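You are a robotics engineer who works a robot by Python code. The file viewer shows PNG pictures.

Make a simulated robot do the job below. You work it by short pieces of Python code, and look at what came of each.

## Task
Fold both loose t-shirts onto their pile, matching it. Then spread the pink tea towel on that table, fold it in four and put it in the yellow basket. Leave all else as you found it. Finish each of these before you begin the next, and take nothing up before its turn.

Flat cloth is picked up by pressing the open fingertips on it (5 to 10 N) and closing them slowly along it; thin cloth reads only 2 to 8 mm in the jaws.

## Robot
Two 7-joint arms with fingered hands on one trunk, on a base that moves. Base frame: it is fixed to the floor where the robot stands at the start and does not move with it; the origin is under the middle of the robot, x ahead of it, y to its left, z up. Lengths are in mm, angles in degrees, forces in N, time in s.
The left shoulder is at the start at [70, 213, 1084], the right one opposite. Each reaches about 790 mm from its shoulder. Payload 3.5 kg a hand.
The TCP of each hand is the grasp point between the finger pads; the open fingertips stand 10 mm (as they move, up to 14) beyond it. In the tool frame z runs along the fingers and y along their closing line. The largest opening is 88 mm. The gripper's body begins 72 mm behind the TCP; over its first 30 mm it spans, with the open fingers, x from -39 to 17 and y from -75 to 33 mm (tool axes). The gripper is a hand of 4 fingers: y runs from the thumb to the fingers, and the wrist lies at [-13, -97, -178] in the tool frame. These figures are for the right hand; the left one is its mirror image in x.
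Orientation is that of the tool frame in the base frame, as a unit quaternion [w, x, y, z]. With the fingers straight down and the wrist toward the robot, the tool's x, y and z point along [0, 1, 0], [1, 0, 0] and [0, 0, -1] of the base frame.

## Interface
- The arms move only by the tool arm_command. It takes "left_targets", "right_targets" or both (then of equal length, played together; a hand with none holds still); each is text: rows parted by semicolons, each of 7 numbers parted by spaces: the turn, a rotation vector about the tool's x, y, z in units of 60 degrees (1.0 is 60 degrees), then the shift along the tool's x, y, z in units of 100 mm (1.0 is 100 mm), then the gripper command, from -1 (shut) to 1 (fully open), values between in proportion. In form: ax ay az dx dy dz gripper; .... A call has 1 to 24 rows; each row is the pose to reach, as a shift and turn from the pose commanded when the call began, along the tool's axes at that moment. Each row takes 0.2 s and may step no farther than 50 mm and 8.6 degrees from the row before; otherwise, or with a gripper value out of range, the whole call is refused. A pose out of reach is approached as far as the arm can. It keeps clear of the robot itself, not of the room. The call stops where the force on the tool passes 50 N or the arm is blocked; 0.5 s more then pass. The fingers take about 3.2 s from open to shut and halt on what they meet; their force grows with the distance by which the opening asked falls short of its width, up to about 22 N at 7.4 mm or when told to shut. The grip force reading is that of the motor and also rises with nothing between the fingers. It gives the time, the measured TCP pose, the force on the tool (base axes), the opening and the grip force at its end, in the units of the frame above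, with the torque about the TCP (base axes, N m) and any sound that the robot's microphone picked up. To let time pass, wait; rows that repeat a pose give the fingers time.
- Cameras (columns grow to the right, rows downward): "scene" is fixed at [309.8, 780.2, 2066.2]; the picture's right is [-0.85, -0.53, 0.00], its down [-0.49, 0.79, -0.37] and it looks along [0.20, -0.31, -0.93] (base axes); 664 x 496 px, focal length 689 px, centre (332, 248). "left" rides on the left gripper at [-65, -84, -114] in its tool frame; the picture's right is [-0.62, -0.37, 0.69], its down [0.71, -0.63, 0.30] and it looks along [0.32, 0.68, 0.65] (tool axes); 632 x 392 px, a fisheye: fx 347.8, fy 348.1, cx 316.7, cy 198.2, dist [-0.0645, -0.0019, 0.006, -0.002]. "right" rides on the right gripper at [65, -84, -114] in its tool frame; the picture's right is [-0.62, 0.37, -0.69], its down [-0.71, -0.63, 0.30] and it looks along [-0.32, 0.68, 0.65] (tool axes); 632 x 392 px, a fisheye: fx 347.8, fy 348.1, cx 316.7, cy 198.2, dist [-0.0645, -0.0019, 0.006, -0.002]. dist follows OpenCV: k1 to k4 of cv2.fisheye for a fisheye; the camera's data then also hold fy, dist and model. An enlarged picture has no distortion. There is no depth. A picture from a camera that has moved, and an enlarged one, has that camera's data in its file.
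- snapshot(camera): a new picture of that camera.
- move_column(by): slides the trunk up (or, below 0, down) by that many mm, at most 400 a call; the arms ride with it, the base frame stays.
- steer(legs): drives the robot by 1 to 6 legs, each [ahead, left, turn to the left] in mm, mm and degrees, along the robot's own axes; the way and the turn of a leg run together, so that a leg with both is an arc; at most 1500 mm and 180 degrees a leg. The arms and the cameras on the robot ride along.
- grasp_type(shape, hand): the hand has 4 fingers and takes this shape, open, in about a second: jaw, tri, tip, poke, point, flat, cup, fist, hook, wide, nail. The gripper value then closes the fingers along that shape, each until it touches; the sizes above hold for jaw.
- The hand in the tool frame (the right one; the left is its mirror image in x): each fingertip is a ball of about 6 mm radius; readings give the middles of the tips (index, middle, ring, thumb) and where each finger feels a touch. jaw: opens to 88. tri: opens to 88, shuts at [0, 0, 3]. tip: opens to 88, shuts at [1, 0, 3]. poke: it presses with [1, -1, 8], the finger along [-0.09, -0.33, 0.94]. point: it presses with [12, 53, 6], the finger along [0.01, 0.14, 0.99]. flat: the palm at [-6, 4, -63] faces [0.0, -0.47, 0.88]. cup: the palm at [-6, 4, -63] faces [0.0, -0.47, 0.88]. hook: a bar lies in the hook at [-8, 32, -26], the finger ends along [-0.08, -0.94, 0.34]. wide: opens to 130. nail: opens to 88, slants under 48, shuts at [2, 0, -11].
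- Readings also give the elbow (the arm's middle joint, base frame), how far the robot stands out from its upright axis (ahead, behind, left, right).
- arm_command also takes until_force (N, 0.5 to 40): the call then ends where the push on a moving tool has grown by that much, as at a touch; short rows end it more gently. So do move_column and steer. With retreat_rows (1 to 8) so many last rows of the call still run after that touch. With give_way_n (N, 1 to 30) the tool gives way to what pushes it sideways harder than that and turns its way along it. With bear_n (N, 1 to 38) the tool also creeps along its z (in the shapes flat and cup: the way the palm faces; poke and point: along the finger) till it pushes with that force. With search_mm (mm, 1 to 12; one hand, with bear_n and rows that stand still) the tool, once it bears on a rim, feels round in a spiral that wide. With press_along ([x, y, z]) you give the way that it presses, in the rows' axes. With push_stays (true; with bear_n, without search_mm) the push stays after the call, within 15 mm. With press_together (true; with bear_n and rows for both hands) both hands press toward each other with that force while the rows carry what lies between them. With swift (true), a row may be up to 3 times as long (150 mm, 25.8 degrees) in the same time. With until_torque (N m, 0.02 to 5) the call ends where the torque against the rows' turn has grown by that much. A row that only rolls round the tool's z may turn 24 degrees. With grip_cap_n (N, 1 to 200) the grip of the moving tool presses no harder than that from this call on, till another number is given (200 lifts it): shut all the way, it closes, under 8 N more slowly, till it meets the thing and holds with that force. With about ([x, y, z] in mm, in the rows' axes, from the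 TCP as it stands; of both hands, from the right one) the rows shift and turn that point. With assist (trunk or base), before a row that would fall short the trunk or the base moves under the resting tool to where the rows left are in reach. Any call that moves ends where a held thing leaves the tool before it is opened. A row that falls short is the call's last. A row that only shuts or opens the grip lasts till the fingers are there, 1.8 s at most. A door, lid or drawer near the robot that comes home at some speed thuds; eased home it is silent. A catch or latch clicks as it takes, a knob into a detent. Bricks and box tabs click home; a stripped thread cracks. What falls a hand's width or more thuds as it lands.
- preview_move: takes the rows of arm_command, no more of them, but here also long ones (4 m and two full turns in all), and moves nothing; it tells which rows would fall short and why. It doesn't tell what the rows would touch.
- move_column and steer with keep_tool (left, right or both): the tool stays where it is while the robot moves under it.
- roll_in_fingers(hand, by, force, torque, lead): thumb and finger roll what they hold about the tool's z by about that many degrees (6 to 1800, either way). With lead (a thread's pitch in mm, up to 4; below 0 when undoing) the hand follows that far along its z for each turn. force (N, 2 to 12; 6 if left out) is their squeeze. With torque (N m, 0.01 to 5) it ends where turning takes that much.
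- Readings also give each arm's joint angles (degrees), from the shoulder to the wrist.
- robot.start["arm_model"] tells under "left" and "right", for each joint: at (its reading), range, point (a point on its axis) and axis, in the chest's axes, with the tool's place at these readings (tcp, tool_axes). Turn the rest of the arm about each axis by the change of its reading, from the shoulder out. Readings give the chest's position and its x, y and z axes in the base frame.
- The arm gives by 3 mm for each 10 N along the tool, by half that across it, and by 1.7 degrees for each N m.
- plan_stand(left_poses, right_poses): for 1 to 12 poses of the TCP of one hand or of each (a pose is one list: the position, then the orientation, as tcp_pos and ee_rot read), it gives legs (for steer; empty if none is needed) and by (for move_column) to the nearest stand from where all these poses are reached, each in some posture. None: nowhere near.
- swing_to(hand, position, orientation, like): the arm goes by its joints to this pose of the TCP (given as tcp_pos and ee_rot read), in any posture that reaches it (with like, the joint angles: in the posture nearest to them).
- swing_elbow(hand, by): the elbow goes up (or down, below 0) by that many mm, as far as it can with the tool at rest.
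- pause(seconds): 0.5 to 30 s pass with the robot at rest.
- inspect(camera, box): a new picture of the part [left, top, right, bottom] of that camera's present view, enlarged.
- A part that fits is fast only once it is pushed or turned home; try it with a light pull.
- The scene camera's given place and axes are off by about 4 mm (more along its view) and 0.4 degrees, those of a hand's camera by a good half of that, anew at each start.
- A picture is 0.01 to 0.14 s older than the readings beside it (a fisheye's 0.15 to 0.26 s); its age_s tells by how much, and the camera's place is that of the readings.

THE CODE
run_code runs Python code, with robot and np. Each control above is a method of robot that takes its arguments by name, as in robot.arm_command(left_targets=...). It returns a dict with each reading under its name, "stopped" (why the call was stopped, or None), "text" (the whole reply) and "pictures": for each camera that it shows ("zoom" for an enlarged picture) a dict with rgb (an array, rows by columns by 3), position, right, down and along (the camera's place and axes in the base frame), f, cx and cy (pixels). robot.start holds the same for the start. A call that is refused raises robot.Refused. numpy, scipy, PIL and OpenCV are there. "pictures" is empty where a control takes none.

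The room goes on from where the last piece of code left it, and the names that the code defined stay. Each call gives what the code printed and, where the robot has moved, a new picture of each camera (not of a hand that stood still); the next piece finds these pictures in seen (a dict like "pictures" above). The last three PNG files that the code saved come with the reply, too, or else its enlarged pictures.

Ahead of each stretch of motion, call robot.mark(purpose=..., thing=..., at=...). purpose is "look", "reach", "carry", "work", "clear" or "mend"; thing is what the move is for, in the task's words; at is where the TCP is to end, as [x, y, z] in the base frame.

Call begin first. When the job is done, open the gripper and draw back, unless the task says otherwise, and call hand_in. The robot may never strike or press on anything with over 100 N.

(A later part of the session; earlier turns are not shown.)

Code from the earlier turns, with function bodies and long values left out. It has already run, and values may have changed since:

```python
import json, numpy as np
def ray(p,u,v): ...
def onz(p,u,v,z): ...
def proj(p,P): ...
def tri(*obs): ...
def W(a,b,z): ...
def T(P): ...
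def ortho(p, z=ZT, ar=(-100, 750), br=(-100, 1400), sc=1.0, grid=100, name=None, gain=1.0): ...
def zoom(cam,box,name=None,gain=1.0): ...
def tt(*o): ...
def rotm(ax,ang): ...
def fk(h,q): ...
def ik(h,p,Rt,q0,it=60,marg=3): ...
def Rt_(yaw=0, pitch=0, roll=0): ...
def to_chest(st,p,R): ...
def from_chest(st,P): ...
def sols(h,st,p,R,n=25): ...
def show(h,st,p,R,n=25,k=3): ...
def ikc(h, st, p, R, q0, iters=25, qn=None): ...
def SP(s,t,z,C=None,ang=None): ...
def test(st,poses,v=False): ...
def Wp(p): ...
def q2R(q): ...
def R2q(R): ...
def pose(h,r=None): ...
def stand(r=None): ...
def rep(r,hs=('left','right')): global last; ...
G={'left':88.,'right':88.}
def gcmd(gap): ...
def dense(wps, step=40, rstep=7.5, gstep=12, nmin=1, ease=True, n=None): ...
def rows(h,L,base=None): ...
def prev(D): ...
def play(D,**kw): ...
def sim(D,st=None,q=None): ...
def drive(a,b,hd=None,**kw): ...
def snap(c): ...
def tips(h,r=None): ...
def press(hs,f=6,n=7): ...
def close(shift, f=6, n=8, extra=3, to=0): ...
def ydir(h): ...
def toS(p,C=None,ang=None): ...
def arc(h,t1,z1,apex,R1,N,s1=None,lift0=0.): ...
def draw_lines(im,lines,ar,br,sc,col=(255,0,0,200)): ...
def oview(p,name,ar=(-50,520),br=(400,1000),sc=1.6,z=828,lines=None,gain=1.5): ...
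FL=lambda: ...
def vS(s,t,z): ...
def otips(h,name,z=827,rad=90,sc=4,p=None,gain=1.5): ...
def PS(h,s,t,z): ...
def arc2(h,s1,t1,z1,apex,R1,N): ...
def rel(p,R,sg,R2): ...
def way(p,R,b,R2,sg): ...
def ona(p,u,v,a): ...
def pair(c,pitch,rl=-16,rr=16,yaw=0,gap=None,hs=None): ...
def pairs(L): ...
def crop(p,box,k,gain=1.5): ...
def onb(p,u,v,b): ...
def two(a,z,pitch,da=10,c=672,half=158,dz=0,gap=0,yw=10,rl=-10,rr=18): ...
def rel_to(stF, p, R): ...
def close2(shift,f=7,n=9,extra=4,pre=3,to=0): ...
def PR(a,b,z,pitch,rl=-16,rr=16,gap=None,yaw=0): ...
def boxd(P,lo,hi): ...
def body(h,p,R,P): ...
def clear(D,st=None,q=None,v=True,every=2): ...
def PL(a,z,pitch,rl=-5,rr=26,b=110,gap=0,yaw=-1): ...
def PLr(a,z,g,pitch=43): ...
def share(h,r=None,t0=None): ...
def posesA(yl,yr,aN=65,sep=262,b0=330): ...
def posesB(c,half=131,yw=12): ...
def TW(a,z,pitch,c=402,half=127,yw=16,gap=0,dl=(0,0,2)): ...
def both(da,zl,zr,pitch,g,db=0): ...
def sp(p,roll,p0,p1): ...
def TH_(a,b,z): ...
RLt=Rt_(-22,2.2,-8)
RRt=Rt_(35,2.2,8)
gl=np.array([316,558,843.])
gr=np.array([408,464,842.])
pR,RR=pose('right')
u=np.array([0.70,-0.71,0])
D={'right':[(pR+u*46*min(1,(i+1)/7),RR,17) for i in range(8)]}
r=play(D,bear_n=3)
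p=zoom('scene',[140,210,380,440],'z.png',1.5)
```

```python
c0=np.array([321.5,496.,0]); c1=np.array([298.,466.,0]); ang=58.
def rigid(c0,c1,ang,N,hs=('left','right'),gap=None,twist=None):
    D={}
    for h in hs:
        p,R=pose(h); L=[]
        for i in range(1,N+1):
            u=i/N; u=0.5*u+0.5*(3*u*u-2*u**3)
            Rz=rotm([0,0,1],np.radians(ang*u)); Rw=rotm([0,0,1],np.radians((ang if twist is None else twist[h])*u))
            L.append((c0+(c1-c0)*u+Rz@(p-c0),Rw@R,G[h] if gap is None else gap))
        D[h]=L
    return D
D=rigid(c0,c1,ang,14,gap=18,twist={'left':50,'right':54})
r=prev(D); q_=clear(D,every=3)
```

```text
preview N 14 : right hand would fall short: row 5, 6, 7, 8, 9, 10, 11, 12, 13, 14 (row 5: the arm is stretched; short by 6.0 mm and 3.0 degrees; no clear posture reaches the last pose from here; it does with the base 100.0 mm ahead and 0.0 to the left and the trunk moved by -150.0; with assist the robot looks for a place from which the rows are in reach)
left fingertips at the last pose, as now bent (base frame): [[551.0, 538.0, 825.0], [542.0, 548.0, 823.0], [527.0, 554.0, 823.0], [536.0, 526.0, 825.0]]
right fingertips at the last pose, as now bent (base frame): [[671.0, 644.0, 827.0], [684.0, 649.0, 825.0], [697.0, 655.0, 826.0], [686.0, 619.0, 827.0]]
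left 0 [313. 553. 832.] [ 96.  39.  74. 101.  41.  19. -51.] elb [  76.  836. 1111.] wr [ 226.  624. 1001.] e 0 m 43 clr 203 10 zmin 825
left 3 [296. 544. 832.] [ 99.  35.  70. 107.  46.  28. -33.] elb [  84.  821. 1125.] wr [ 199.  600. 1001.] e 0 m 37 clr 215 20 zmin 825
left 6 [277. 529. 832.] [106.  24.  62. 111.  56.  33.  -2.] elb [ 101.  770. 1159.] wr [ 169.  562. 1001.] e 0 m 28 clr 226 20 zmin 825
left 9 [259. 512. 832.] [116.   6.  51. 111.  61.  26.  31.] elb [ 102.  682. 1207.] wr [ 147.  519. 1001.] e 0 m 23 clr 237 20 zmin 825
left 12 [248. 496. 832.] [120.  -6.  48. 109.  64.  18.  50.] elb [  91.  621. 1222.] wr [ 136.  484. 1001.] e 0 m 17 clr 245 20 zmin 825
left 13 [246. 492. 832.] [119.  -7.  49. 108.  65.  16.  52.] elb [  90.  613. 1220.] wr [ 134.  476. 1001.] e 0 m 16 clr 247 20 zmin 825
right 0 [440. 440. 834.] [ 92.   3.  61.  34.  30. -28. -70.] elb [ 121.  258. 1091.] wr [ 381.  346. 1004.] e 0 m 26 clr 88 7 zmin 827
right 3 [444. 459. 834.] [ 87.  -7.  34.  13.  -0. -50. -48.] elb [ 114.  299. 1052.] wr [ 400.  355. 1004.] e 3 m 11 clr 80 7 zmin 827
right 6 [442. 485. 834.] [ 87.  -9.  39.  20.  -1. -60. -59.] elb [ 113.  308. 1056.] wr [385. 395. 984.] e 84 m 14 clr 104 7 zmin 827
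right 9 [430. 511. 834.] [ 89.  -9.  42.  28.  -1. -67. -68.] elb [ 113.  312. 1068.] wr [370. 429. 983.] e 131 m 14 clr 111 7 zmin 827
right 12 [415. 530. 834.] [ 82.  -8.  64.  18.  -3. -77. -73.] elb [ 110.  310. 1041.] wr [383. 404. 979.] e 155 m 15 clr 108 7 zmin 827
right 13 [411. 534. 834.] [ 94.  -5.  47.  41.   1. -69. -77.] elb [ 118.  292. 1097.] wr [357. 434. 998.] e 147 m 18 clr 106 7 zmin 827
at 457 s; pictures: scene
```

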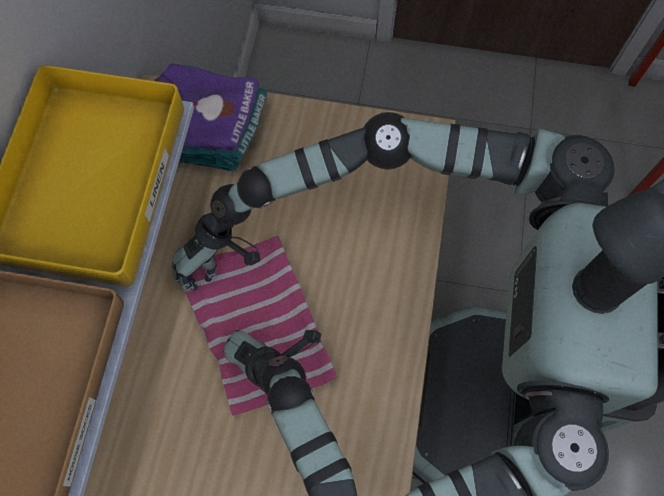

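```python
for c1,tw in ((np.array([245.,450.,0]),{'left':46,'right':48}),(np.array([230.,450.,0]),{'left':46,'right':48})):
    D=rigid(c0,c1,ang,14,gap=18,twist=tw)
    r=prev(D); q_=clear(D,every=4)
    if 'every row is in reach' in r['text']: break
```

```text
preview N 14 : every row is in reach
left fingertips at the last pose, as now bent (base frame): [[508.0, 502.0, 825.0], [500.0, 513.0, 823.0], [486.0, 519.0, 823.0], [492.0, 491.0, 825.0]]
right fingertips at the last pose, as now bent (base frame): [[629.0, 610.0, 827.0], [642.0, 614.0, 825.0], [656.0, 618.0, 826.0], [642.0, 583.0, 827.0]]
left 0 [310. 552. 832.] [ 96.  39.  74. 101.  41.  19. -51.] elb [  75.  837. 1111.] wr [ 224.  624. 1001.] e 0 m 43 clr 205 10 zmin 825
left 4 [273. 535. 832.] [101.  33.  68. 112.  50.  32. -22.] elb [  88.  811. 1134.] wr [ 173.  585. 1001.] e 0 m 32 clr 229 20 zmin 825
left 8 [229. 507. 832.] [115.  10.  54. 119.  61.  31.  28.] elb [ 102.  697. 1205.] wr [ 119.  528. 1001.] e 0 m 23 clr 258 20 zmin 825
left 12 [197. 481. 832.] [122. -10.  52. 119.  67.  20.  59.] elb [  81.  600. 1230.] wr [  85.  476. 1001.] e 0 m 13 clr 282 20 zmin 825
left 13 [193. 476. 832.] [122. -11.  53. 118.  69.  18.  62.] elb [  79.  591. 1228.] wr [  81.  468. 1001.] e 0 m 12 clr 286 20 zmin 825
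right 0 [438. 439. 834.] [ 92.   4.  62.  36.  31. -26. -71.] elb [ 121.  253. 1092.] wr [ 379.  345. 1004.] e 0 m 27 clr 89 7 zmin 827
right 4 [427. 462. 834.] [ 92.  -2.  45.  29.  12. -43. -62.] elb [ 120.  278. 1084.] wr [ 391.  357. 1003.] e 0 m 21 clr 83 7 zmin 827
right 8 [399. 492. 834.] [ 86. -10.  37.  13.  -1. -61. -62.] elb [ 111.  312. 1051.] wr [ 394.  382. 1004.] e 0 m 11 clr 82 7 zmin 827
right 12 [364. 515. 834.] [ 88. -10.  39.  18.  -1. -65. -71.] elb [ 112.  316. 1061.] wr [ 387.  406. 1004.] e 0 m 13 clr 85 7 zmin 827
right 13 [358. 518. 834.] [ 89. -10.  39.  21.  -1. -65. -72.] elb [ 113.  314. 1066.] wr [ 385.  410. 1003.] e 0 m 13 clr 86 7 zmin 827
at 457 s; pictures: scene
```

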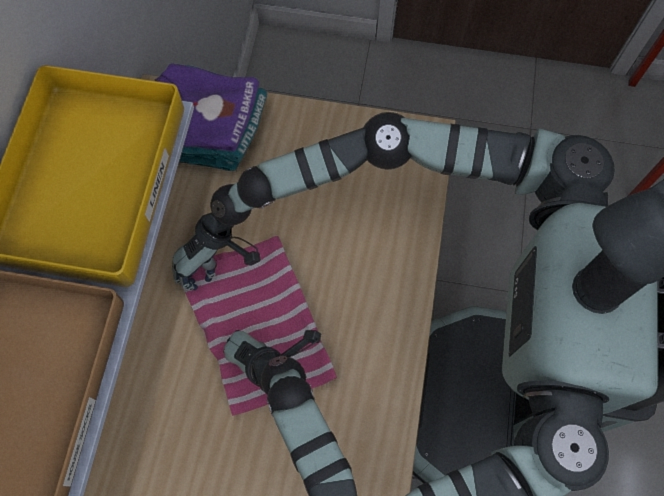

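```python
c1=np.array([232.,446.,0])
D=rigid(c0,c1,ang,15,gap=18,twist={'left':47,'right':49})
r=prev(D)
if 'every row is in reach' in r['text']:
    robot.mark(purpose='work',thing='pink tea towel: turn it for the second halving',at=W(*D['left'][-1][0]).tolist())
    r=play(D,bear_n=4,push_stays=True)
    p=zoom('scene',[190,190,430,420],'z.png',1.5); oview(p,'o.png',ar=(20,440),br=(240,660),sc=2,z=830)
```

```text
preview N 15 : every row is in reach
left fingertips at the last pose, as now bent (base frame): [[498.0, 494.0, 825.0], [489.0, 505.0, 824.0], [475.0, 511.0, 823.0], [482.0, 483.0, 825.0]]
right fingertips at the last pose, as now bent (base frame): [[618.0, 601.0, 827.0], [632.0, 605.0, 825.0], [645.0, 610.0, 826.0], [632.0, 575.0, 827.0]]
t 461.0 stopped None stand [-2.4080e+02  4.6290e+02 -4.0000e-01  1.0933e+03]
  left [180.2 475.  832.9] y [0.91 0.42 0.05] z [ 0.1  -0.1  -0.99] F [2.1 1.  6.6] gap 18.4 gf 0.0 q [113, -8, 63, 119, 85, 20, 65] elb [ 101.  608. 1193.]
  right [346.7 511.  833.6] y [0.1  0.99 0.03] z [-0.14  0.04 -0.99] F [-0.7 -0.5  1.7] gap 11.9 gf 0.6 q [96, -2, 52, 40, 21, -54, -92] elb [ 124.  283. 1104.]
  extra {'left_still pressing with': 4, 'right_still pressing with': 4, "left joints allow a turn about the tool's z of": [40.0, -40.0], "right joints allow a turn about the tool's z of": [100.0, -10.0]}
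at 461 s; pictures: scene, right, left, z.png, o.png
```

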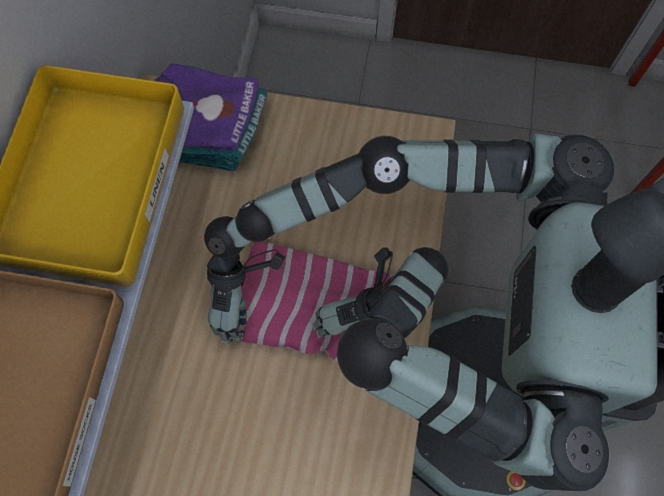

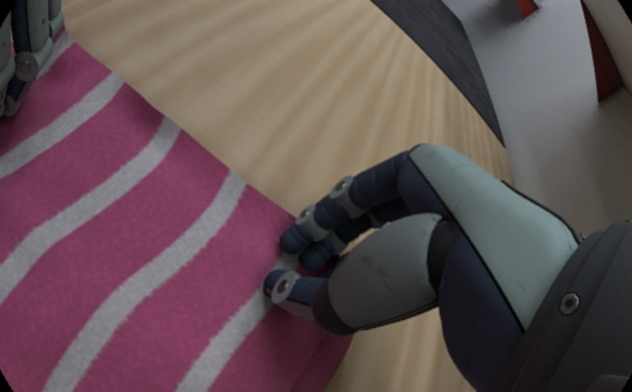

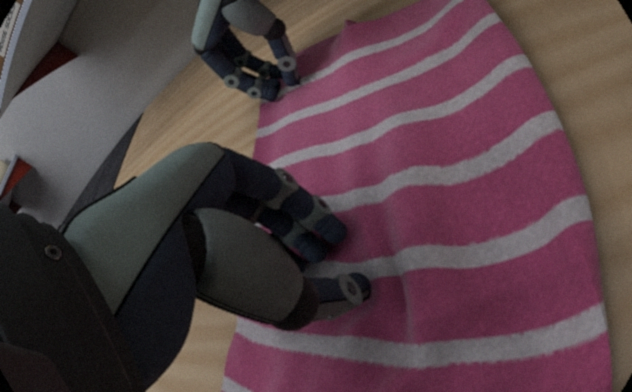

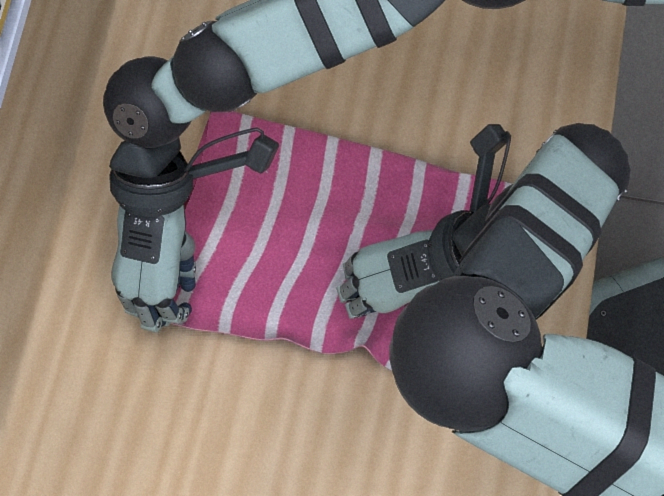

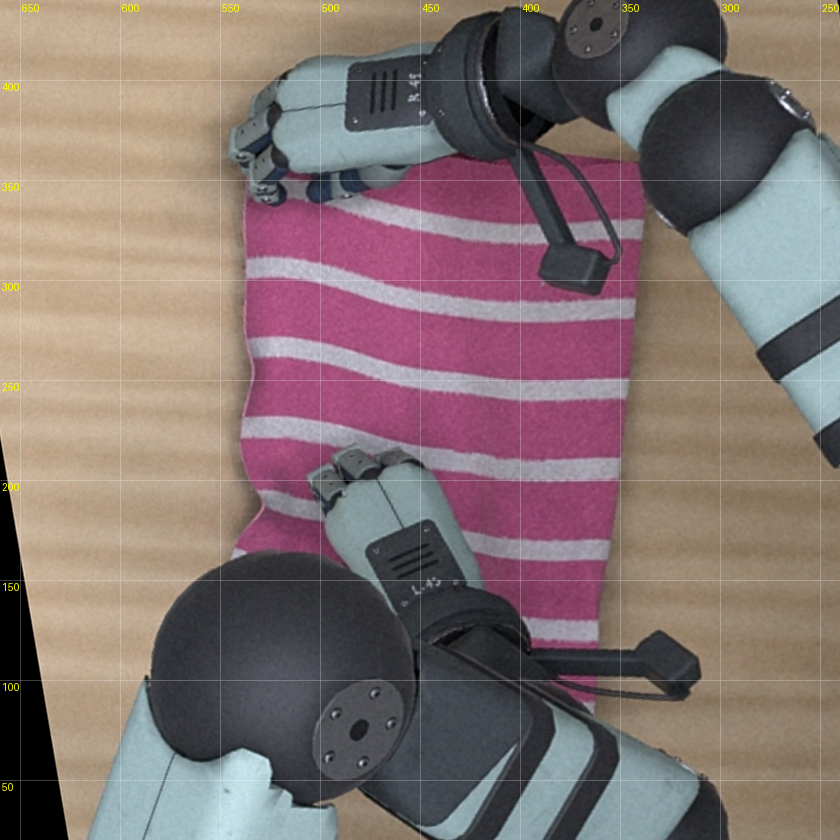

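```python
z2=zoom('left',[180,260,632,392],'z.png',1.5)
oview(z2,'l.png',ar=(20,260),br=(320,600),sc=3,z=828)
```

```text
at 461 s; pictures: z.png, l.png
```

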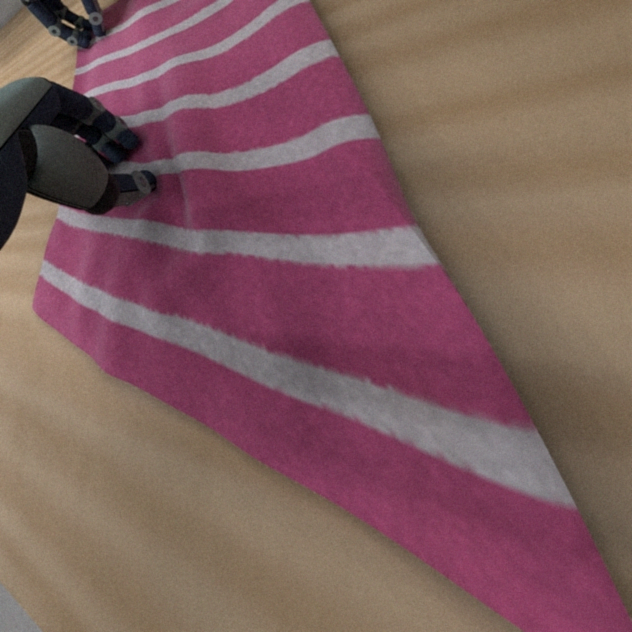

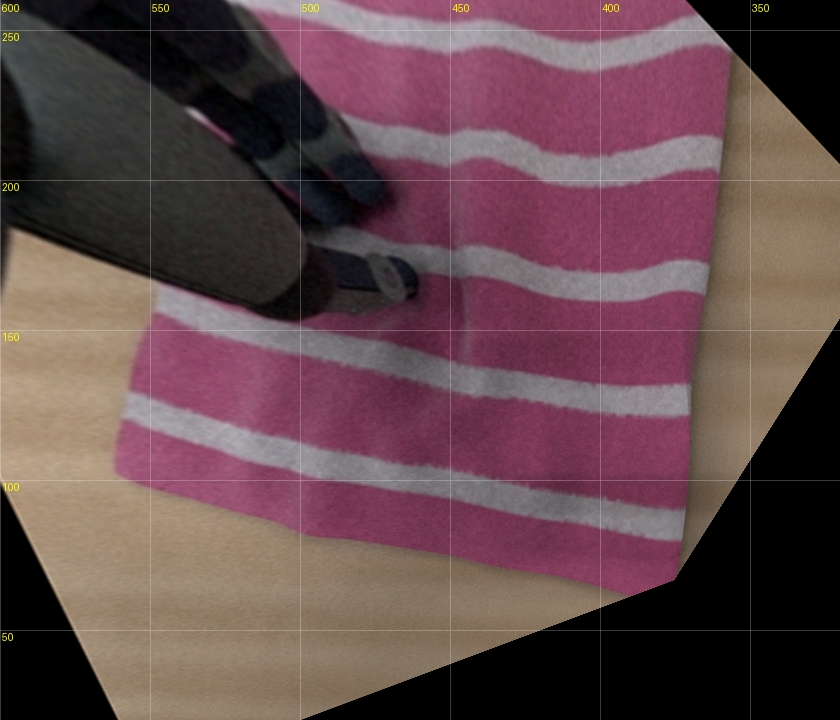

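```python
pL,RL=pose('left'); pR,RR=pose('right'); n=5
D={'left':[(pL+np.array([-3,0,0])*(i+1)/n,rotm([0,0,1],np.radians(13*(i+1)/n))@RL,20) for i in range(n)],
   'right':[(pR+np.array([0,13,0])*(i+1)/n,rotm([0,0,1],np.radians(4*(i+1)/n))@RR,18) for i in range(n)]}
r=prev(D)
if 'every row is in reach' in r['text']:
    robot.mark(purpose='work',thing='pink tea towel: turn it for the second halving',at=W(*D['left'][-1][0]).tolist())
    r=play(D,bear_n=4,push_stays=True)
    z2=zoom('left',[180,260,632,392])
    oview(z2,'l.png',ar=(20,260),br=(320,600),sc=3,z=828)
    p=zoom('scene',[190,190,430,420]); oview(p,'o.png',ar=(20,440),br=(240,660),sc=2,z=830)
```

```text
preview N 5 : every row is in reach
left fingertips at the last pose, as now bent (base frame): [[497.0, 500.0, 828.0], [484.0, 508.0, 826.0], [473.0, 515.0, 827.0], [477.0, 476.0, 825.0]]
right fingertips at the last pose, as now bent (base frame): [[615.0, 608.0, 831.0], [627.0, 614.0, 829.0], [642.0, 615.0, 830.0], [627.0, 591.0, 831.0]]
t 462.5 stopped None stand [-2.408e+02  4.629e+02 -4.000e-01  1.093e+03]
  left [175.3 473.9 833. ] y [0.79 0.61 0.05] z [ 0.12 -0.07 -0.99] F [0.6 0.2 2.4] gap 21.2 gf 7.1 q [116, -15, 61, 113, 85, 8, 76] elb [  87.  574. 1201.]
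  right [347.3 523.2 833.8] y [0.03 1.   0.04] z [-0.15  0.04 -0.99] F [-1.4 -1.4  3.7] gap 12.9 gf 0.5 q [92, -9, 48, 28, 18, -63, -91] elb [ 118.  314. 1085.]
  extra {'left_still pressing with': 4, 'right_still pressing with': 4, "left joints allow a turn about the tool's z of": [60.0, -10.0], "right joints allow a turn about the tool's z of": [90.0, 0.0]}
at 463 s; pictures: scene, right, left, l.png, o.png
```

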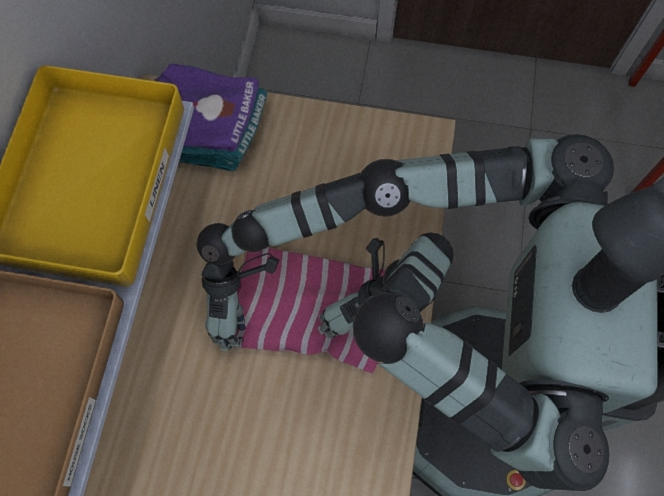

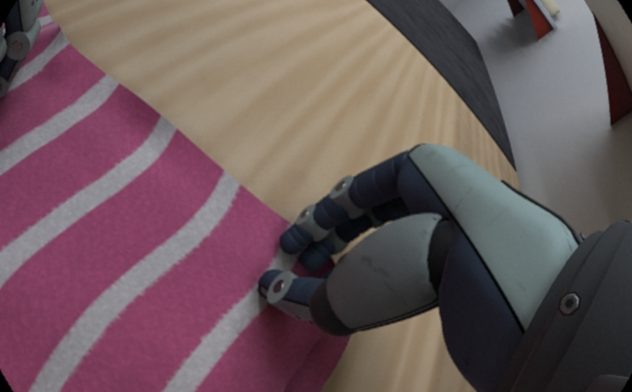

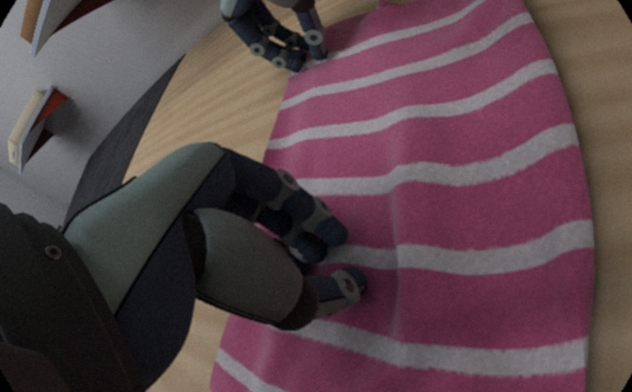

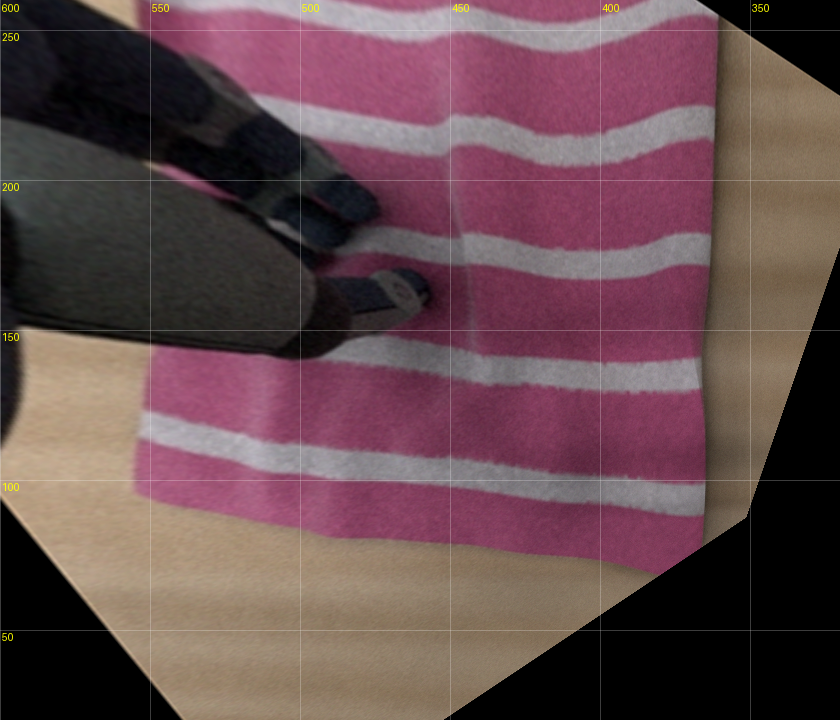

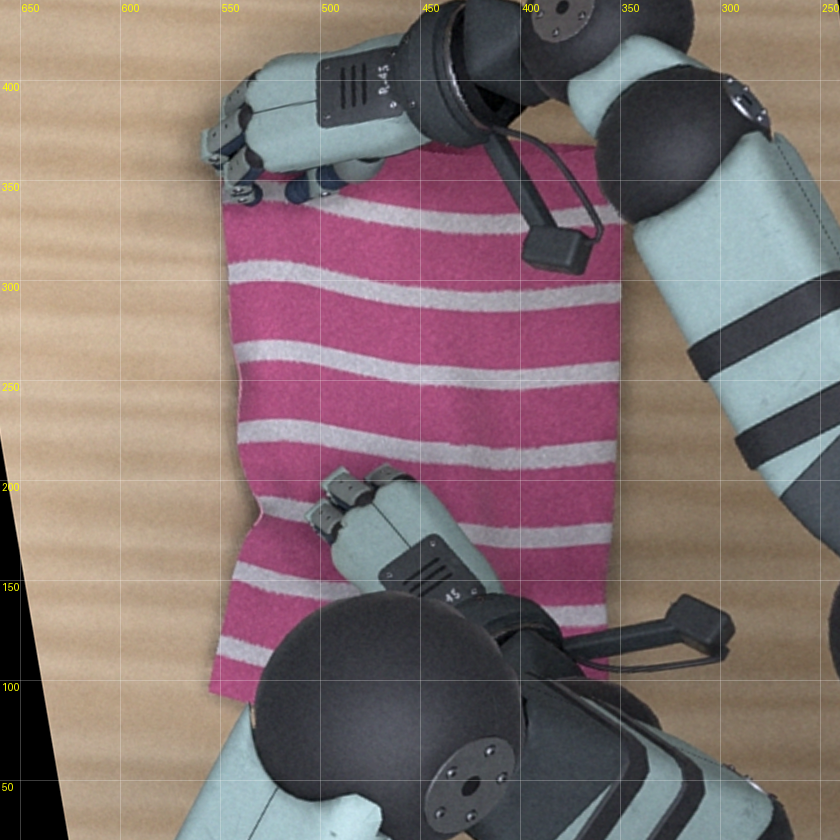

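```python
robot.mark(purpose='work',thing='pink tea towel: slide its short edge over the table edge',at=W(65,468,833).tolist())
r=drive(-350,425,4.0)
z2=zoom('left',[180,260,632,392],'z.png',1.5)
oview(z2,'l.png',ar=(-90,150),br=(320,600),sc=3,z=826)
p=zoom('scene',[240,200,480,430]); oview(p,'o.png',ar=(-80,340),br=(240,660),sc=2,z=828)
```

```text
t 464.7 stopped None stand [-349.   424.2    4.1 1093.3]
  left [ 63.9 465.2 833.5] y [0.74 0.67 0.05] z [ 0.12 -0.07 -0.99] F [-0.4 -0.4  7.3] gap 20.9 gf 0.1 q [116, -15, 61, 113, 85, 8, 75] elb [ -31.  561. 1201.]
  right [231.  528.5 833.5] y [-0.04  1.    0.04] z [-0.15  0.03 -0.99] F [-0.7 -0.6  4.2] gap 12.9 gf 0.4 q [92, -9, 48, 28, 17, -63, -91] elb [  19.  303. 1084.]
at 465 s; pictures: scene, right, left, z.png, l.png, o.png
```

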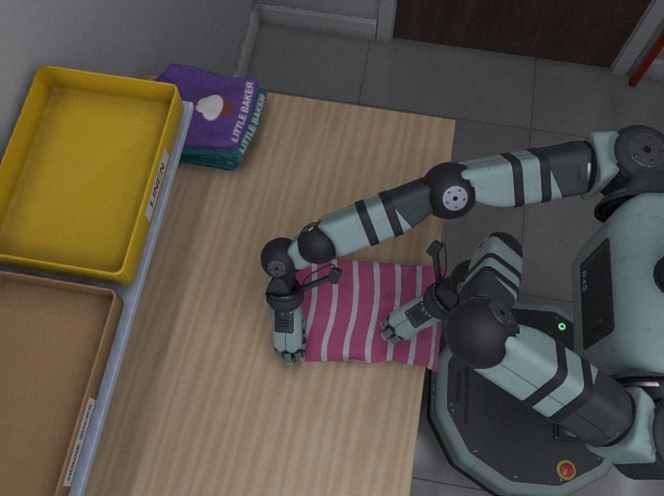

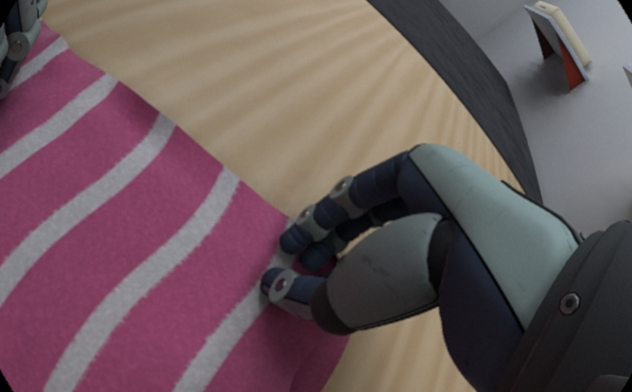

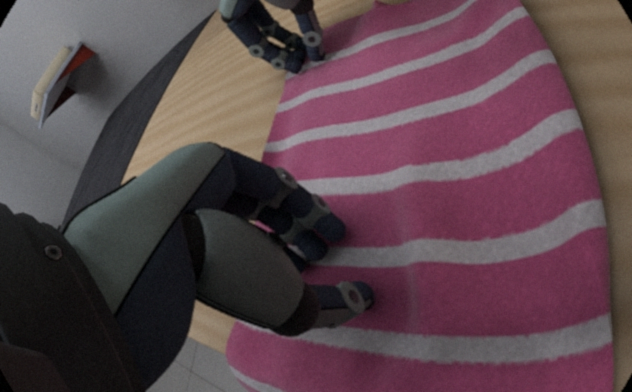

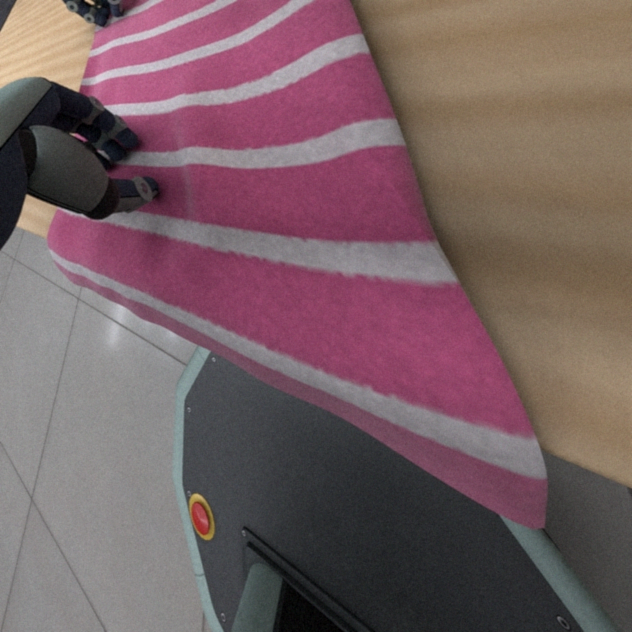

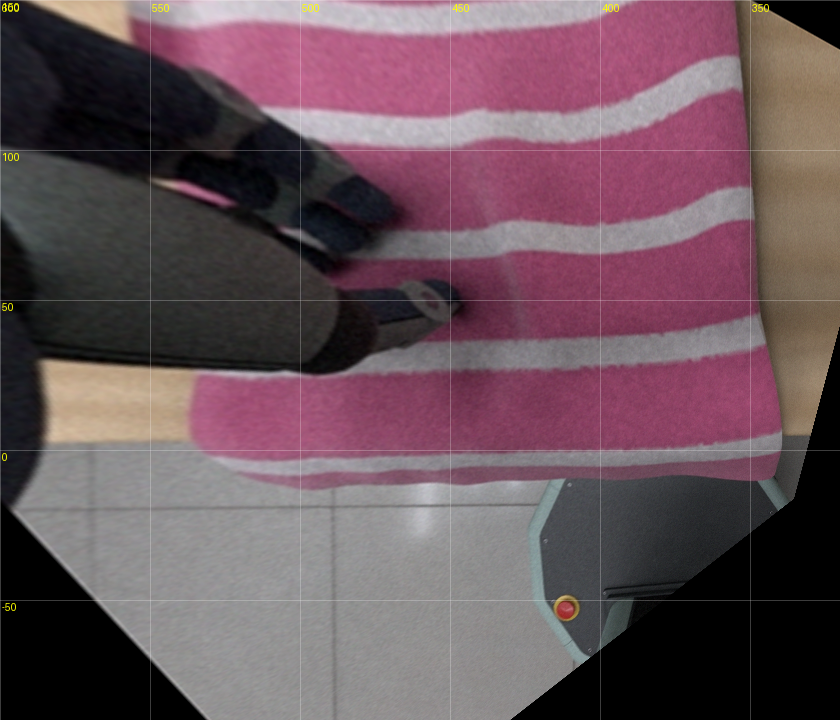

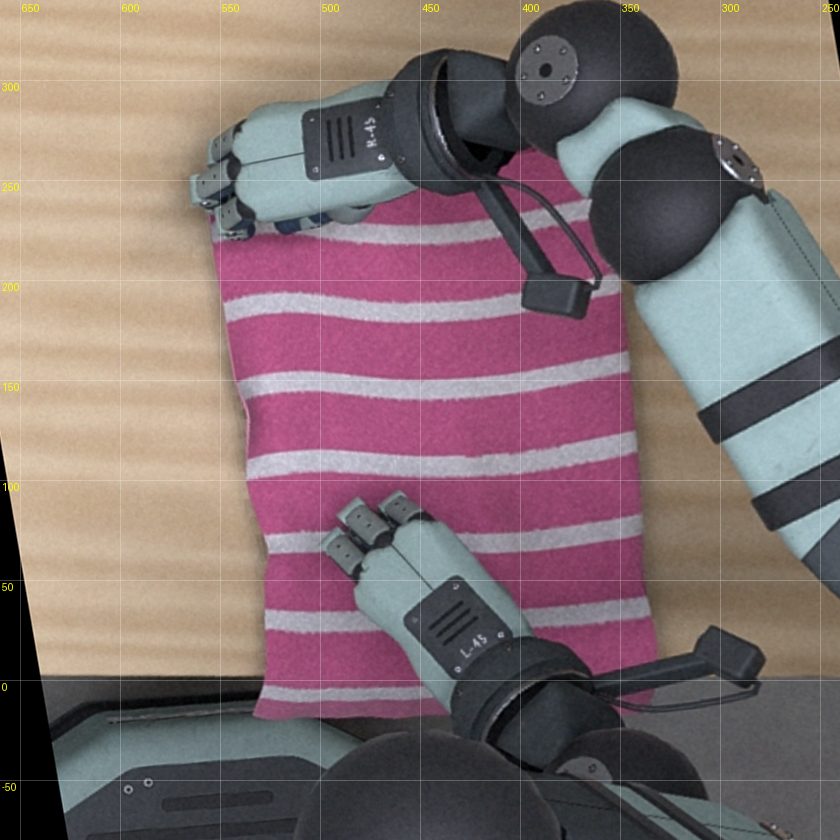

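```python
def P2(a,z,pitch,gap=None,c=436,half=78,rl=10,da=0,yaw=0): 
    return {'left':(np.array([a+da,c+half+2,z+1.]),Rt_(yaw-3,pitch,-rl),gap),'right':(np.array([a-da,c-half,z-1.]),Rt_(yaw+3,pitch,rl),gap)}
seq=[P2(-45,830,58),P2(4,818,58),P2(-17,827,58),P2(20,900,45),P2(120,945,25),P2(210,900,8),P2(245,850,0)]
for sa in (-410,-440,-470,-500):
    print(sa,[test((sa,436,0,cz),{h:[w[h][:2] for w in seq] for h in ('left','right')}) for cz in (1040,1093,1140)])
test((-450,436,0,1093),{h:[w[h][:2] for w in seq] for h in ('left','right')},True)
```

```text
-410 [-61, -61, -63]
-440 [-71, -71, 3]
-470 [-81, -61, 10]
-500 [-92, 8, -12]
left [-45. 516. 831.] q [  18.   38.   86.  127.  -81.   10. -169.] elb [-306.  808.  857.] wr [-239.  573.  838.] -4
left [  4. 516. 819.] q [  16.   36.  100.  119.  -69.   13. -163.] elb [-308.  799.  850.] wr [-191.  570.  829.] 9
left [-17. 516. 828.] q [  15.   37.   96.  123.  -73.   12. -167.] elb [-312.  803.  852.] wr [-212.  570.  838.] 5
left [ 20. 516. 901.] q [  44.   39.   87.  136.  -81.   49. -169.] elb [-213.  813.  916.] wr [-165.  575.  953.] -5
left [120. 516. 946.] q [  34.   12.  144.  118.  -31.   83. -169.] elb [-201.  690.  864.] wr [ -48.  545. 1060.] -19
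left [210. 516. 901.] q [  47.    2.  144.   85.  -30.   83. -169.] elb [-151.  639.  909.] wr [  59.  504. 1052.] -55
left [245. 516. 851.] q [  50.   -3.  144.   68.  -28.   78. -169.] elb [-142.  615.  923.] wr [  99.  486. 1015.] -74
right [-45. 358. 829.] q [  18.   38.   86.  126.  -81.   10. -169.] elb [-305.   65.  854.] wr [-238.  300.  835.] -5
right [  4. 358. 817.] q [  16.   35.  100.  118.  -69.   13. -163.] elb [-308.   74.  847.] wr [-191.  304.  827.] 9
right [-17. 358. 826.] q [  15.   36.   96.  123.  -73.   12. -167.] elb [-311.   71.  848.] wr [-212.  304.  835.] 5
right [ 20. 358. 899.] q [  44.   39.   86.  135.  -81.   49. -169.] elb [-211.   60.  913.] wr [-164.  298.  951.] -6
right [120. 358. 944.] q [  34.   11.  144.  117.  -30.   82. -169.] elb [-201.  182.  862.] wr [ -48.  326. 1058.] -17
right [210. 358. 899.] q [  47.    1.  144.   85.  -29.   83. -169.] elb [-151.  233.  908.] wr [  60.  368. 1051.] -53
right [245. 358. 849.] q [  50.   -3.  144.   68.  -28.   77. -169.] elb [-143.  256.  923.] wr [  99.  386. 1013.] -73
at 465 s; pictures: none, as the robot has not moved
```

```python
def test2(st,L,h,q0,v=False):
    q=np.array(q0,float); worst=99
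    for p,R in L:
        q,e,P,m=ikc(h,st,p,R,q)
        if e>2: m=-e
        worst=min(worst,m)
        if v: print(h,np.round(p),'q',q.round(),'elb',P[3].round(),'wr',P[5].round(),round(m))
    return round(worst)
res=[]
for pit in (45,55,62):
  for rl in (10,25):
    seq=[P2(60,900,10,rl=rl),P2(-10,880,35,rl=rl),P2(-45,830,pit,rl=rl),P2(4,818,pit,rl=rl),P2(-17,827,pit,rl=rl),P2(20,900,pit-15,rl=rl),P2(120,945,20,rl=rl*0.7),P2(210,900,12,rl=10),P2(245,850,8,rl=10)]
    for sa in (-430,-460,-490):
        res.append((pit,rl,sa,[test2((sa,436,0,cz),[w['right'][:2] for w in seq],'right',[100,30,60,100,30,20,-50]) for cz in (1093,1140,1187,1230)]))
for x in res: print(x)
```

```text
(45, 10, -430, [-44, -18, -17, -12])
(45, 10, -460, [3, -3, 3, 4])
(45, 10, -490, [9, 8, 8, -8])
(45, 25, -430, [-8, 8, 16, 23])
(45, 25, -460, [6, 13, 21, 28])
(45, 25, -490, [12, 18, 20, -8])
(55, 10, -430, [-44, -47, -47, -42])
(55, 10, -460, [-32, -32, -31, -27])
(55, 10, -490, [-14, -18, -16, -8])
(55, 25, -430, [-8, 8, 16, 25])
(55, 25, -460, [6, 13, 21, 29])
(55, 25, -490, [12, 18, 20, -8])
(62, 10, -430, [-64, -68, -66, -170])
(62, 10, -460, [-50, -52, -51, -65])
(62, 10, -490, [-35, -42, -35, -66])
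(62, 25, -430, [-8, 8, 16, 25])
(62, 25, -460, [6, 13, 21, 29])
(62, 25, -490, [12, 18, 20, -8])
at 465 s; pictures: none, as the robot has not moved
```

```python
def P2(a,z,pitch,gap=None,c=436,half=78,rl=8,yw=18,da=0,yaw=0): 
    return {'left':(np.array([a+da,c+half+2,z+1.]),Rt_(yaw-yw,pitch,-rl),gap),'right':(np.array([a-da,c-half,z-1.]),Rt_(yaw+yw,pitch,rl),gap)}
for yw,rl in ((22,4),(16,10),(10,16)):
    seq=[P2(60,900,10,rl=rl,yw=yw),P2(-10,880,35,rl=rl,yw=yw),P2(-45,830,60,rl=rl,yw=yw),P2(4,818,60,rl=rl,yw=yw),P2(-17,827,60,rl=rl,yw=yw),P2(20,900,45,rl=rl,yw=yw),P2(120,945,20,rl=rl,yw=yw),P2(210,900,10,rl=8,yw=14),P2(245,850,4,rl=8,yw=14)]
    for sa in (-440,-460):
        print(yw,rl,sa,[test2((sa,436,0,cz),[w['right'][:2] for w in seq],'right',[100,30,60,100,30,20,-50]) for cz in (1160,1200,1230)])
test2((-450,436,0,1200),[w['right'][:2] for w in seq],'right',[100,30,60,100,30,20,-50],True)
```

```text
22 4 -440 [11, 18, 24]
22 4 -460 [15, 21, 22]
16 10 -440 [11, 18, 24]
16 10 -460 [15, 22, 22]
10 16 -440 [12, 19, 25]
10 16 -460 [15, 22, 22]
right [ 60. 358. 899.] q [ 94.  41.  59. 114.  19.  37. -44.] elb [-144.   46. 1202.] wr [ -52.  276. 1047.] 30
right [-10. 358. 879.] q [  40.   50.   80.  124.  -52.   36. -131.] elb [-251.   15. 1033.] wr [-172.  267.  961.] 20
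right [-45. 358. 829.] q [   3.   37.  106.  101.  -56.  -12. -144.] elb [-362.   65.  949.] wr [-225.  264.  829.] 28
right [  4. 358. 817.] q [  10.   34.  106.   91.  -54.  -11. -137.] elb [-331.   80.  945.] wr [-176.  264.  817.] 30
right [-17. 358. 826.] q [   7.   36.  106.   96.  -55.  -10. -141.] elb [-342.   71.  948.] wr [-197.  264.  826.] 29
right [ 20. 358. 899.] q [  30.   48.   94.  119.  -49.   25. -136.] elb [-271.   24. 1009.] wr [-153.  265.  949.] 25
right [120. 358. 944.] q [ 76.  46.  87. 107.  20.  38. -65.] elb [-162.   31. 1144.] wr [ -15.  272. 1068.] 37
right [210. 358. 899.] q [ 85.  25.  75.  71.  28.  17. -61.] elb [-105.  121. 1170.] wr [  97.  291. 1054.] 48
right [245. 358. 849.] q [ 83.   9.  63.  41.  25.  -3. -58.] elb [ -91.  201. 1149.] wr [ 148.  295. 1016.] 32
at 465 s; pictures: none, as the robot has not moved
```

```python
robot.mark(purpose='reach',thing='pink tea towel: overhanging corners for the second halving',at=W(-45,516,831).tolist())
r=rep(robot.move_column(by=108))
r=drive(-452,436,0)
def P2(a,z,pitch,gap=None,c=436,half=78,rl=14,yw=12,da=0,yaw=0): 
    return {'left':(np.array([a+da,c+half+2,z+1.]),Rt_(yaw-yw,pitch,-rl),gap),'right':(np.array([a-da,c-half,z-1.]),Rt_(yaw+yw,pitch,rl),gap)}
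pL,RL=pose('left'); pR,RR=pose('right'); E=P2(-42,826,60,52); E1=P2(-40,868,42,52)
D=dense({'left':[(np.array([-20,500,925.]),Rt_(5,8,-10),34),(np.array([-25,515,900.]),Rt_(-10,22,-13),46),E1['left'],E['left']],
         'right':[(np.array([110,440,930.]),Rt_(60,6,9),30),(np.array([35,375,905.]),Rt_(28,20,12),46),E1['right'],E['right']]},step=32)
r=prev(D); sim(D)
p=zoom('scene',[240,200,480,430]); oview(p,'o.png',ar=(-80,340),br=(240,660),sc=2,z=828)
```

```text
t 466.5 stopped None stand [-349.3  424.1    4.2 1201. ]
  left [ 64.5 465.6 940.6] y [0.74 0.67 0.05] z [ 0.12 -0.07 -0.99] F [-0.1  0.2  0.6] gap 19.6 gf 0.0 q [116, -15, 61, 113, 85, 8, 76] elb [ -31.  560. 1309.]
  right [232.  528.7 940.2] y [-0.04  1.    0.04] z [-0.15  0.03 -0.99] F [ 0.   0.  -0.3] gap 20.2 gf 0.1 q [92, -8, 48, 28, 18, -63, -91] elb [  19.  302. 1193.]
t 468.3 stopped None stand [-4.489e+02  4.358e+02 -1.000e-01  1.201e+03]
  left [-35.2 447.7 941.1] y [0.79 0.62 0.04] z [ 0.12 -0.08 -0.99] F [0.5 0.4 0.7] gap 19.6 gf 0.1 q [116, -15, 61, 113, 85, 8, 75] elb [-124.  549. 1309.]
  right [136.4 498.4 940.5] y [0.03 1.   0.04] z [-0.15  0.04 -0.99] F [-0.2 -0.2 -0.2] gap 20.2 gf 0.2 q [92, -8, 48, 28, 17, -63, -91] elb [ -92.  287. 1193.]
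preview N 16 : every row is in reach
left fingertips at the last pose, as now bent (base frame): [[277.0, 442.0, 840.0], [278.0, 456.0, 838.0], [276.0, 470.0, 838.0], [261.0, 444.0, 810.0]]
right fingertips at the last pose, as now bent (base frame): [[331.0, 308.0, 837.0], [341.0, 299.0, 836.0], [349.0, 287.0, 835.0], [321.0, 295.0, 810.0]]
left 0 [-33. 454. 940.] [121. -16.  55. 117.  76.   9.  75.] elb [-135.  543. 1330.] wr [-141.  424. 1109.] e 0 m 7
left 4 [-20. 499. 926.] [119.   3.  44. 131.  59.  45.  42.] elb [-112.  640. 1326.] wr [-143.  530. 1084.] e 0 m 13
left 8 [-24. 515. 904.] [114. -14.  -8. 133. -58.  71. -37.] elb [-107.  578. 1292.] wr [-165.  587. 1030.] e 0 m 9
left 12 [-40. 516. 868.] [ 98. -20. -13. 121. -81.  84. -58.] elb [-101.  551. 1211.] wr [-166.  565.  975.] e 69 m 3
left 15 [-42. 516. 827.] [ 83. -20.  -4. 108.   6. 112.  14.] elb [-109.  547. 1138.] wr [-195.  598.  860.] e 46 m 3
right 0 [136. 493. 940.] [ 93.  -6.  47.  32.  13. -59. -86.] elb [ -90.  273. 1197.] wr [ 166.  386. 1110.] e 0 m 17
right 4 [111. 442. 930.] [ 99.  20.  58.  77.  18. -19. -76.] elb [ -97.  145. 1231.] wr [  90.  322. 1093.] e 0 m 43
right 8 [ 45. 380. 909.] [ 92.  45.  57. 115.   2.  26. -74.] elb [-156.   30. 1192.] wr [ -55.  262. 1041.] e 0 m 29
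right 12 [-40. 358. 866.] [  41.   44.   63.  120.  -74.   25. -141.] elb [-242.   33. 1020.] wr [-211.  265.  924.] e 0 m 10
right 15 [-42. 358. 825.] [  20.   37.   80.   96.  -74.   -3. -137.] elb [-300.   66.  962.] wr [-221.  263.  826.] e 0 m 10
at 468 s; pictures: scene, right, left, o.png
```

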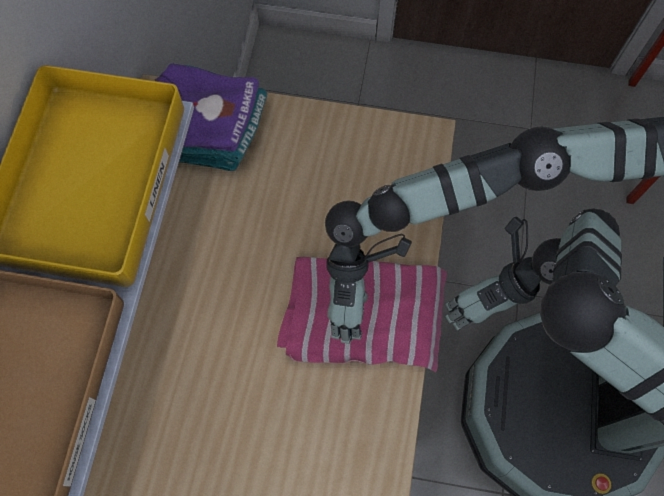

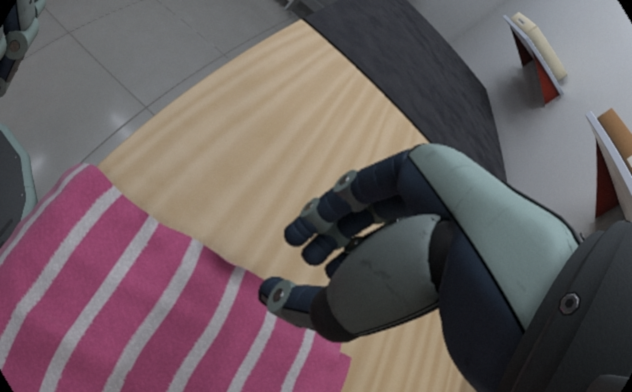

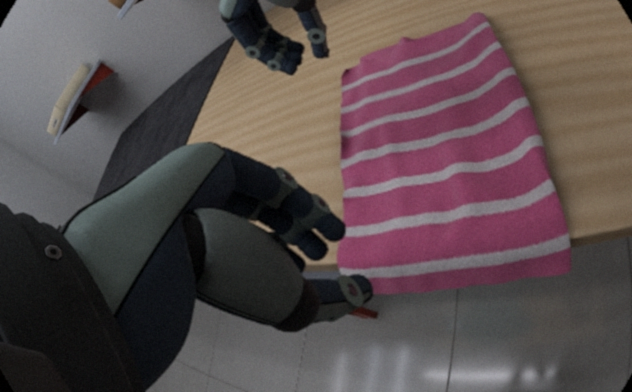

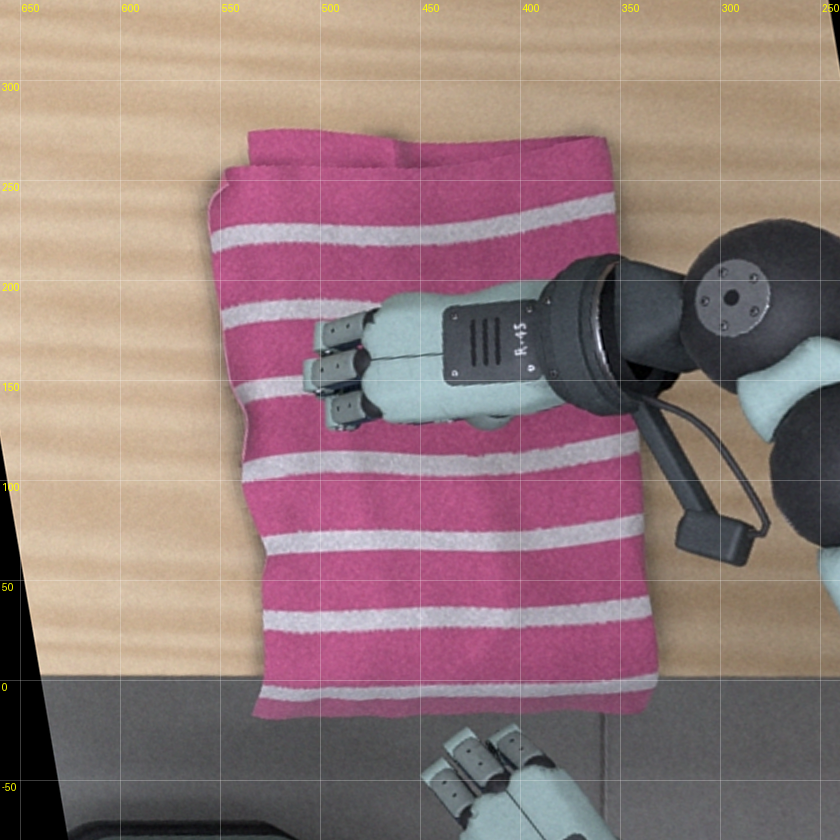

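```python
D=dense({'left':[(np.array([-15,510,925.]),Rt_(0,6,-12),34),(np.array([-20,530,895.]),Rt_(-20,20,-16),48)],
         'right':[(np.array([100,430,930.]),Rt_(56,6,9),30),(np.array([5,362,895.]),Rt_(20,22,14),48)]},step=34)
r=prev(D)
if 'every row is in reach' in r['text']:
    r=play(D)
    D=dense(pairs([E1,E]),step=26); r=prev(D); sim(D)
```

```text
preview N 12 : every row is in reach
left fingertips at the last pose, as now bent (base frame): [[298.0, 462.0, 899.0], [298.0, 476.0, 895.0], [298.0, 490.0, 894.0], [267.0, 466.0, 886.0]]
right fingertips at the last pose, as now bent (base frame): [[375.0, 334.0, 899.0], [386.0, 325.0, 896.0], [395.0, 315.0, 896.0], [358.0, 311.0, 887.0]]
t 471.2 stopped None stand [-4.4880e+02  4.3580e+02 -1.0000e-01  1.2015e+03]
  left [-19.8 530.  894.8] y [ 0.88 -0.32  0.34] z [ 0.21 -0.37 -0.9 ] F [0.4 0.5 0.4] gap 47.4 gf 0.2 q [102, 42, 22, 130, -36, 40, -80] elb [-153.  838. 1224.]
  right [  3.9 361.2 894.9] y [0.87 0.32 0.38] z [ 0.26  0.35 -0.9 ] F [-0.1 -0.6 -0.1] gap 47.3 gf 0.1 q [78, 53, 59, 126, -15, 42, -89] elb [-192.    2. 1146.]
  extra {"left joints allow a turn about the tool's z of": [170.0, -20.0], "right joints allow a turn about the tool's z of": [20.0, -170.0]}
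preview N 7 : every row is in reach
left fingertips at the last pose, as now bent (base frame): [[284.0, 443.0, 852.0], [285.0, 457.0, 850.0], [282.0, 471.0, 850.0], [255.0, 443.0, 798.0]]
right fingertips at the last pose, as now bent (base frame): [[338.0, 314.0, 850.0], [348.0, 304.0, 849.0], [356.0, 293.0, 849.0], [316.0, 292.0, 797.0]]
left 0 [-24. 527. 893.] [ 96.  43.  24. 129. -43.  42. -89.] elb [-156.  840. 1201.] wr [-150.  634. 1011.] e 0 m 15
left 4 [-41. 516. 852.] [  34.   43.   65.  111.  -77.   13. -140.] elb [-258.  827. 1001.] wr [-218.  610.  884.] e 0 m 7
left 6 [-42. 516. 827.] [  21.   38.   78.   96.  -76.   -3. -136.] elb [-295.  806.  967.] wr [-221.  611.  828.] e 0 m 8
right 0 [ -5. 361. 893.] [ 74.  52.  58. 127. -25.  43. -97.] elb [-195.    2. 1131.] wr [-137.  257. 1007.] e 0 m 17
right 4 [-41. 358. 850.] [  29.   43.   72.  111.  -72.   12. -141.] elb [-274.   41.  992.] wr [-218.  264.  882.] e 0 m 12
right 6 [-42. 358. 825.] [  17.   38.   84.   96.  -71.   -5. -138.] elb [-310.   64.  960.] wr [-221.  263.  826.] e 0 m 13
at 471 s; pictures: scene, right, left
```

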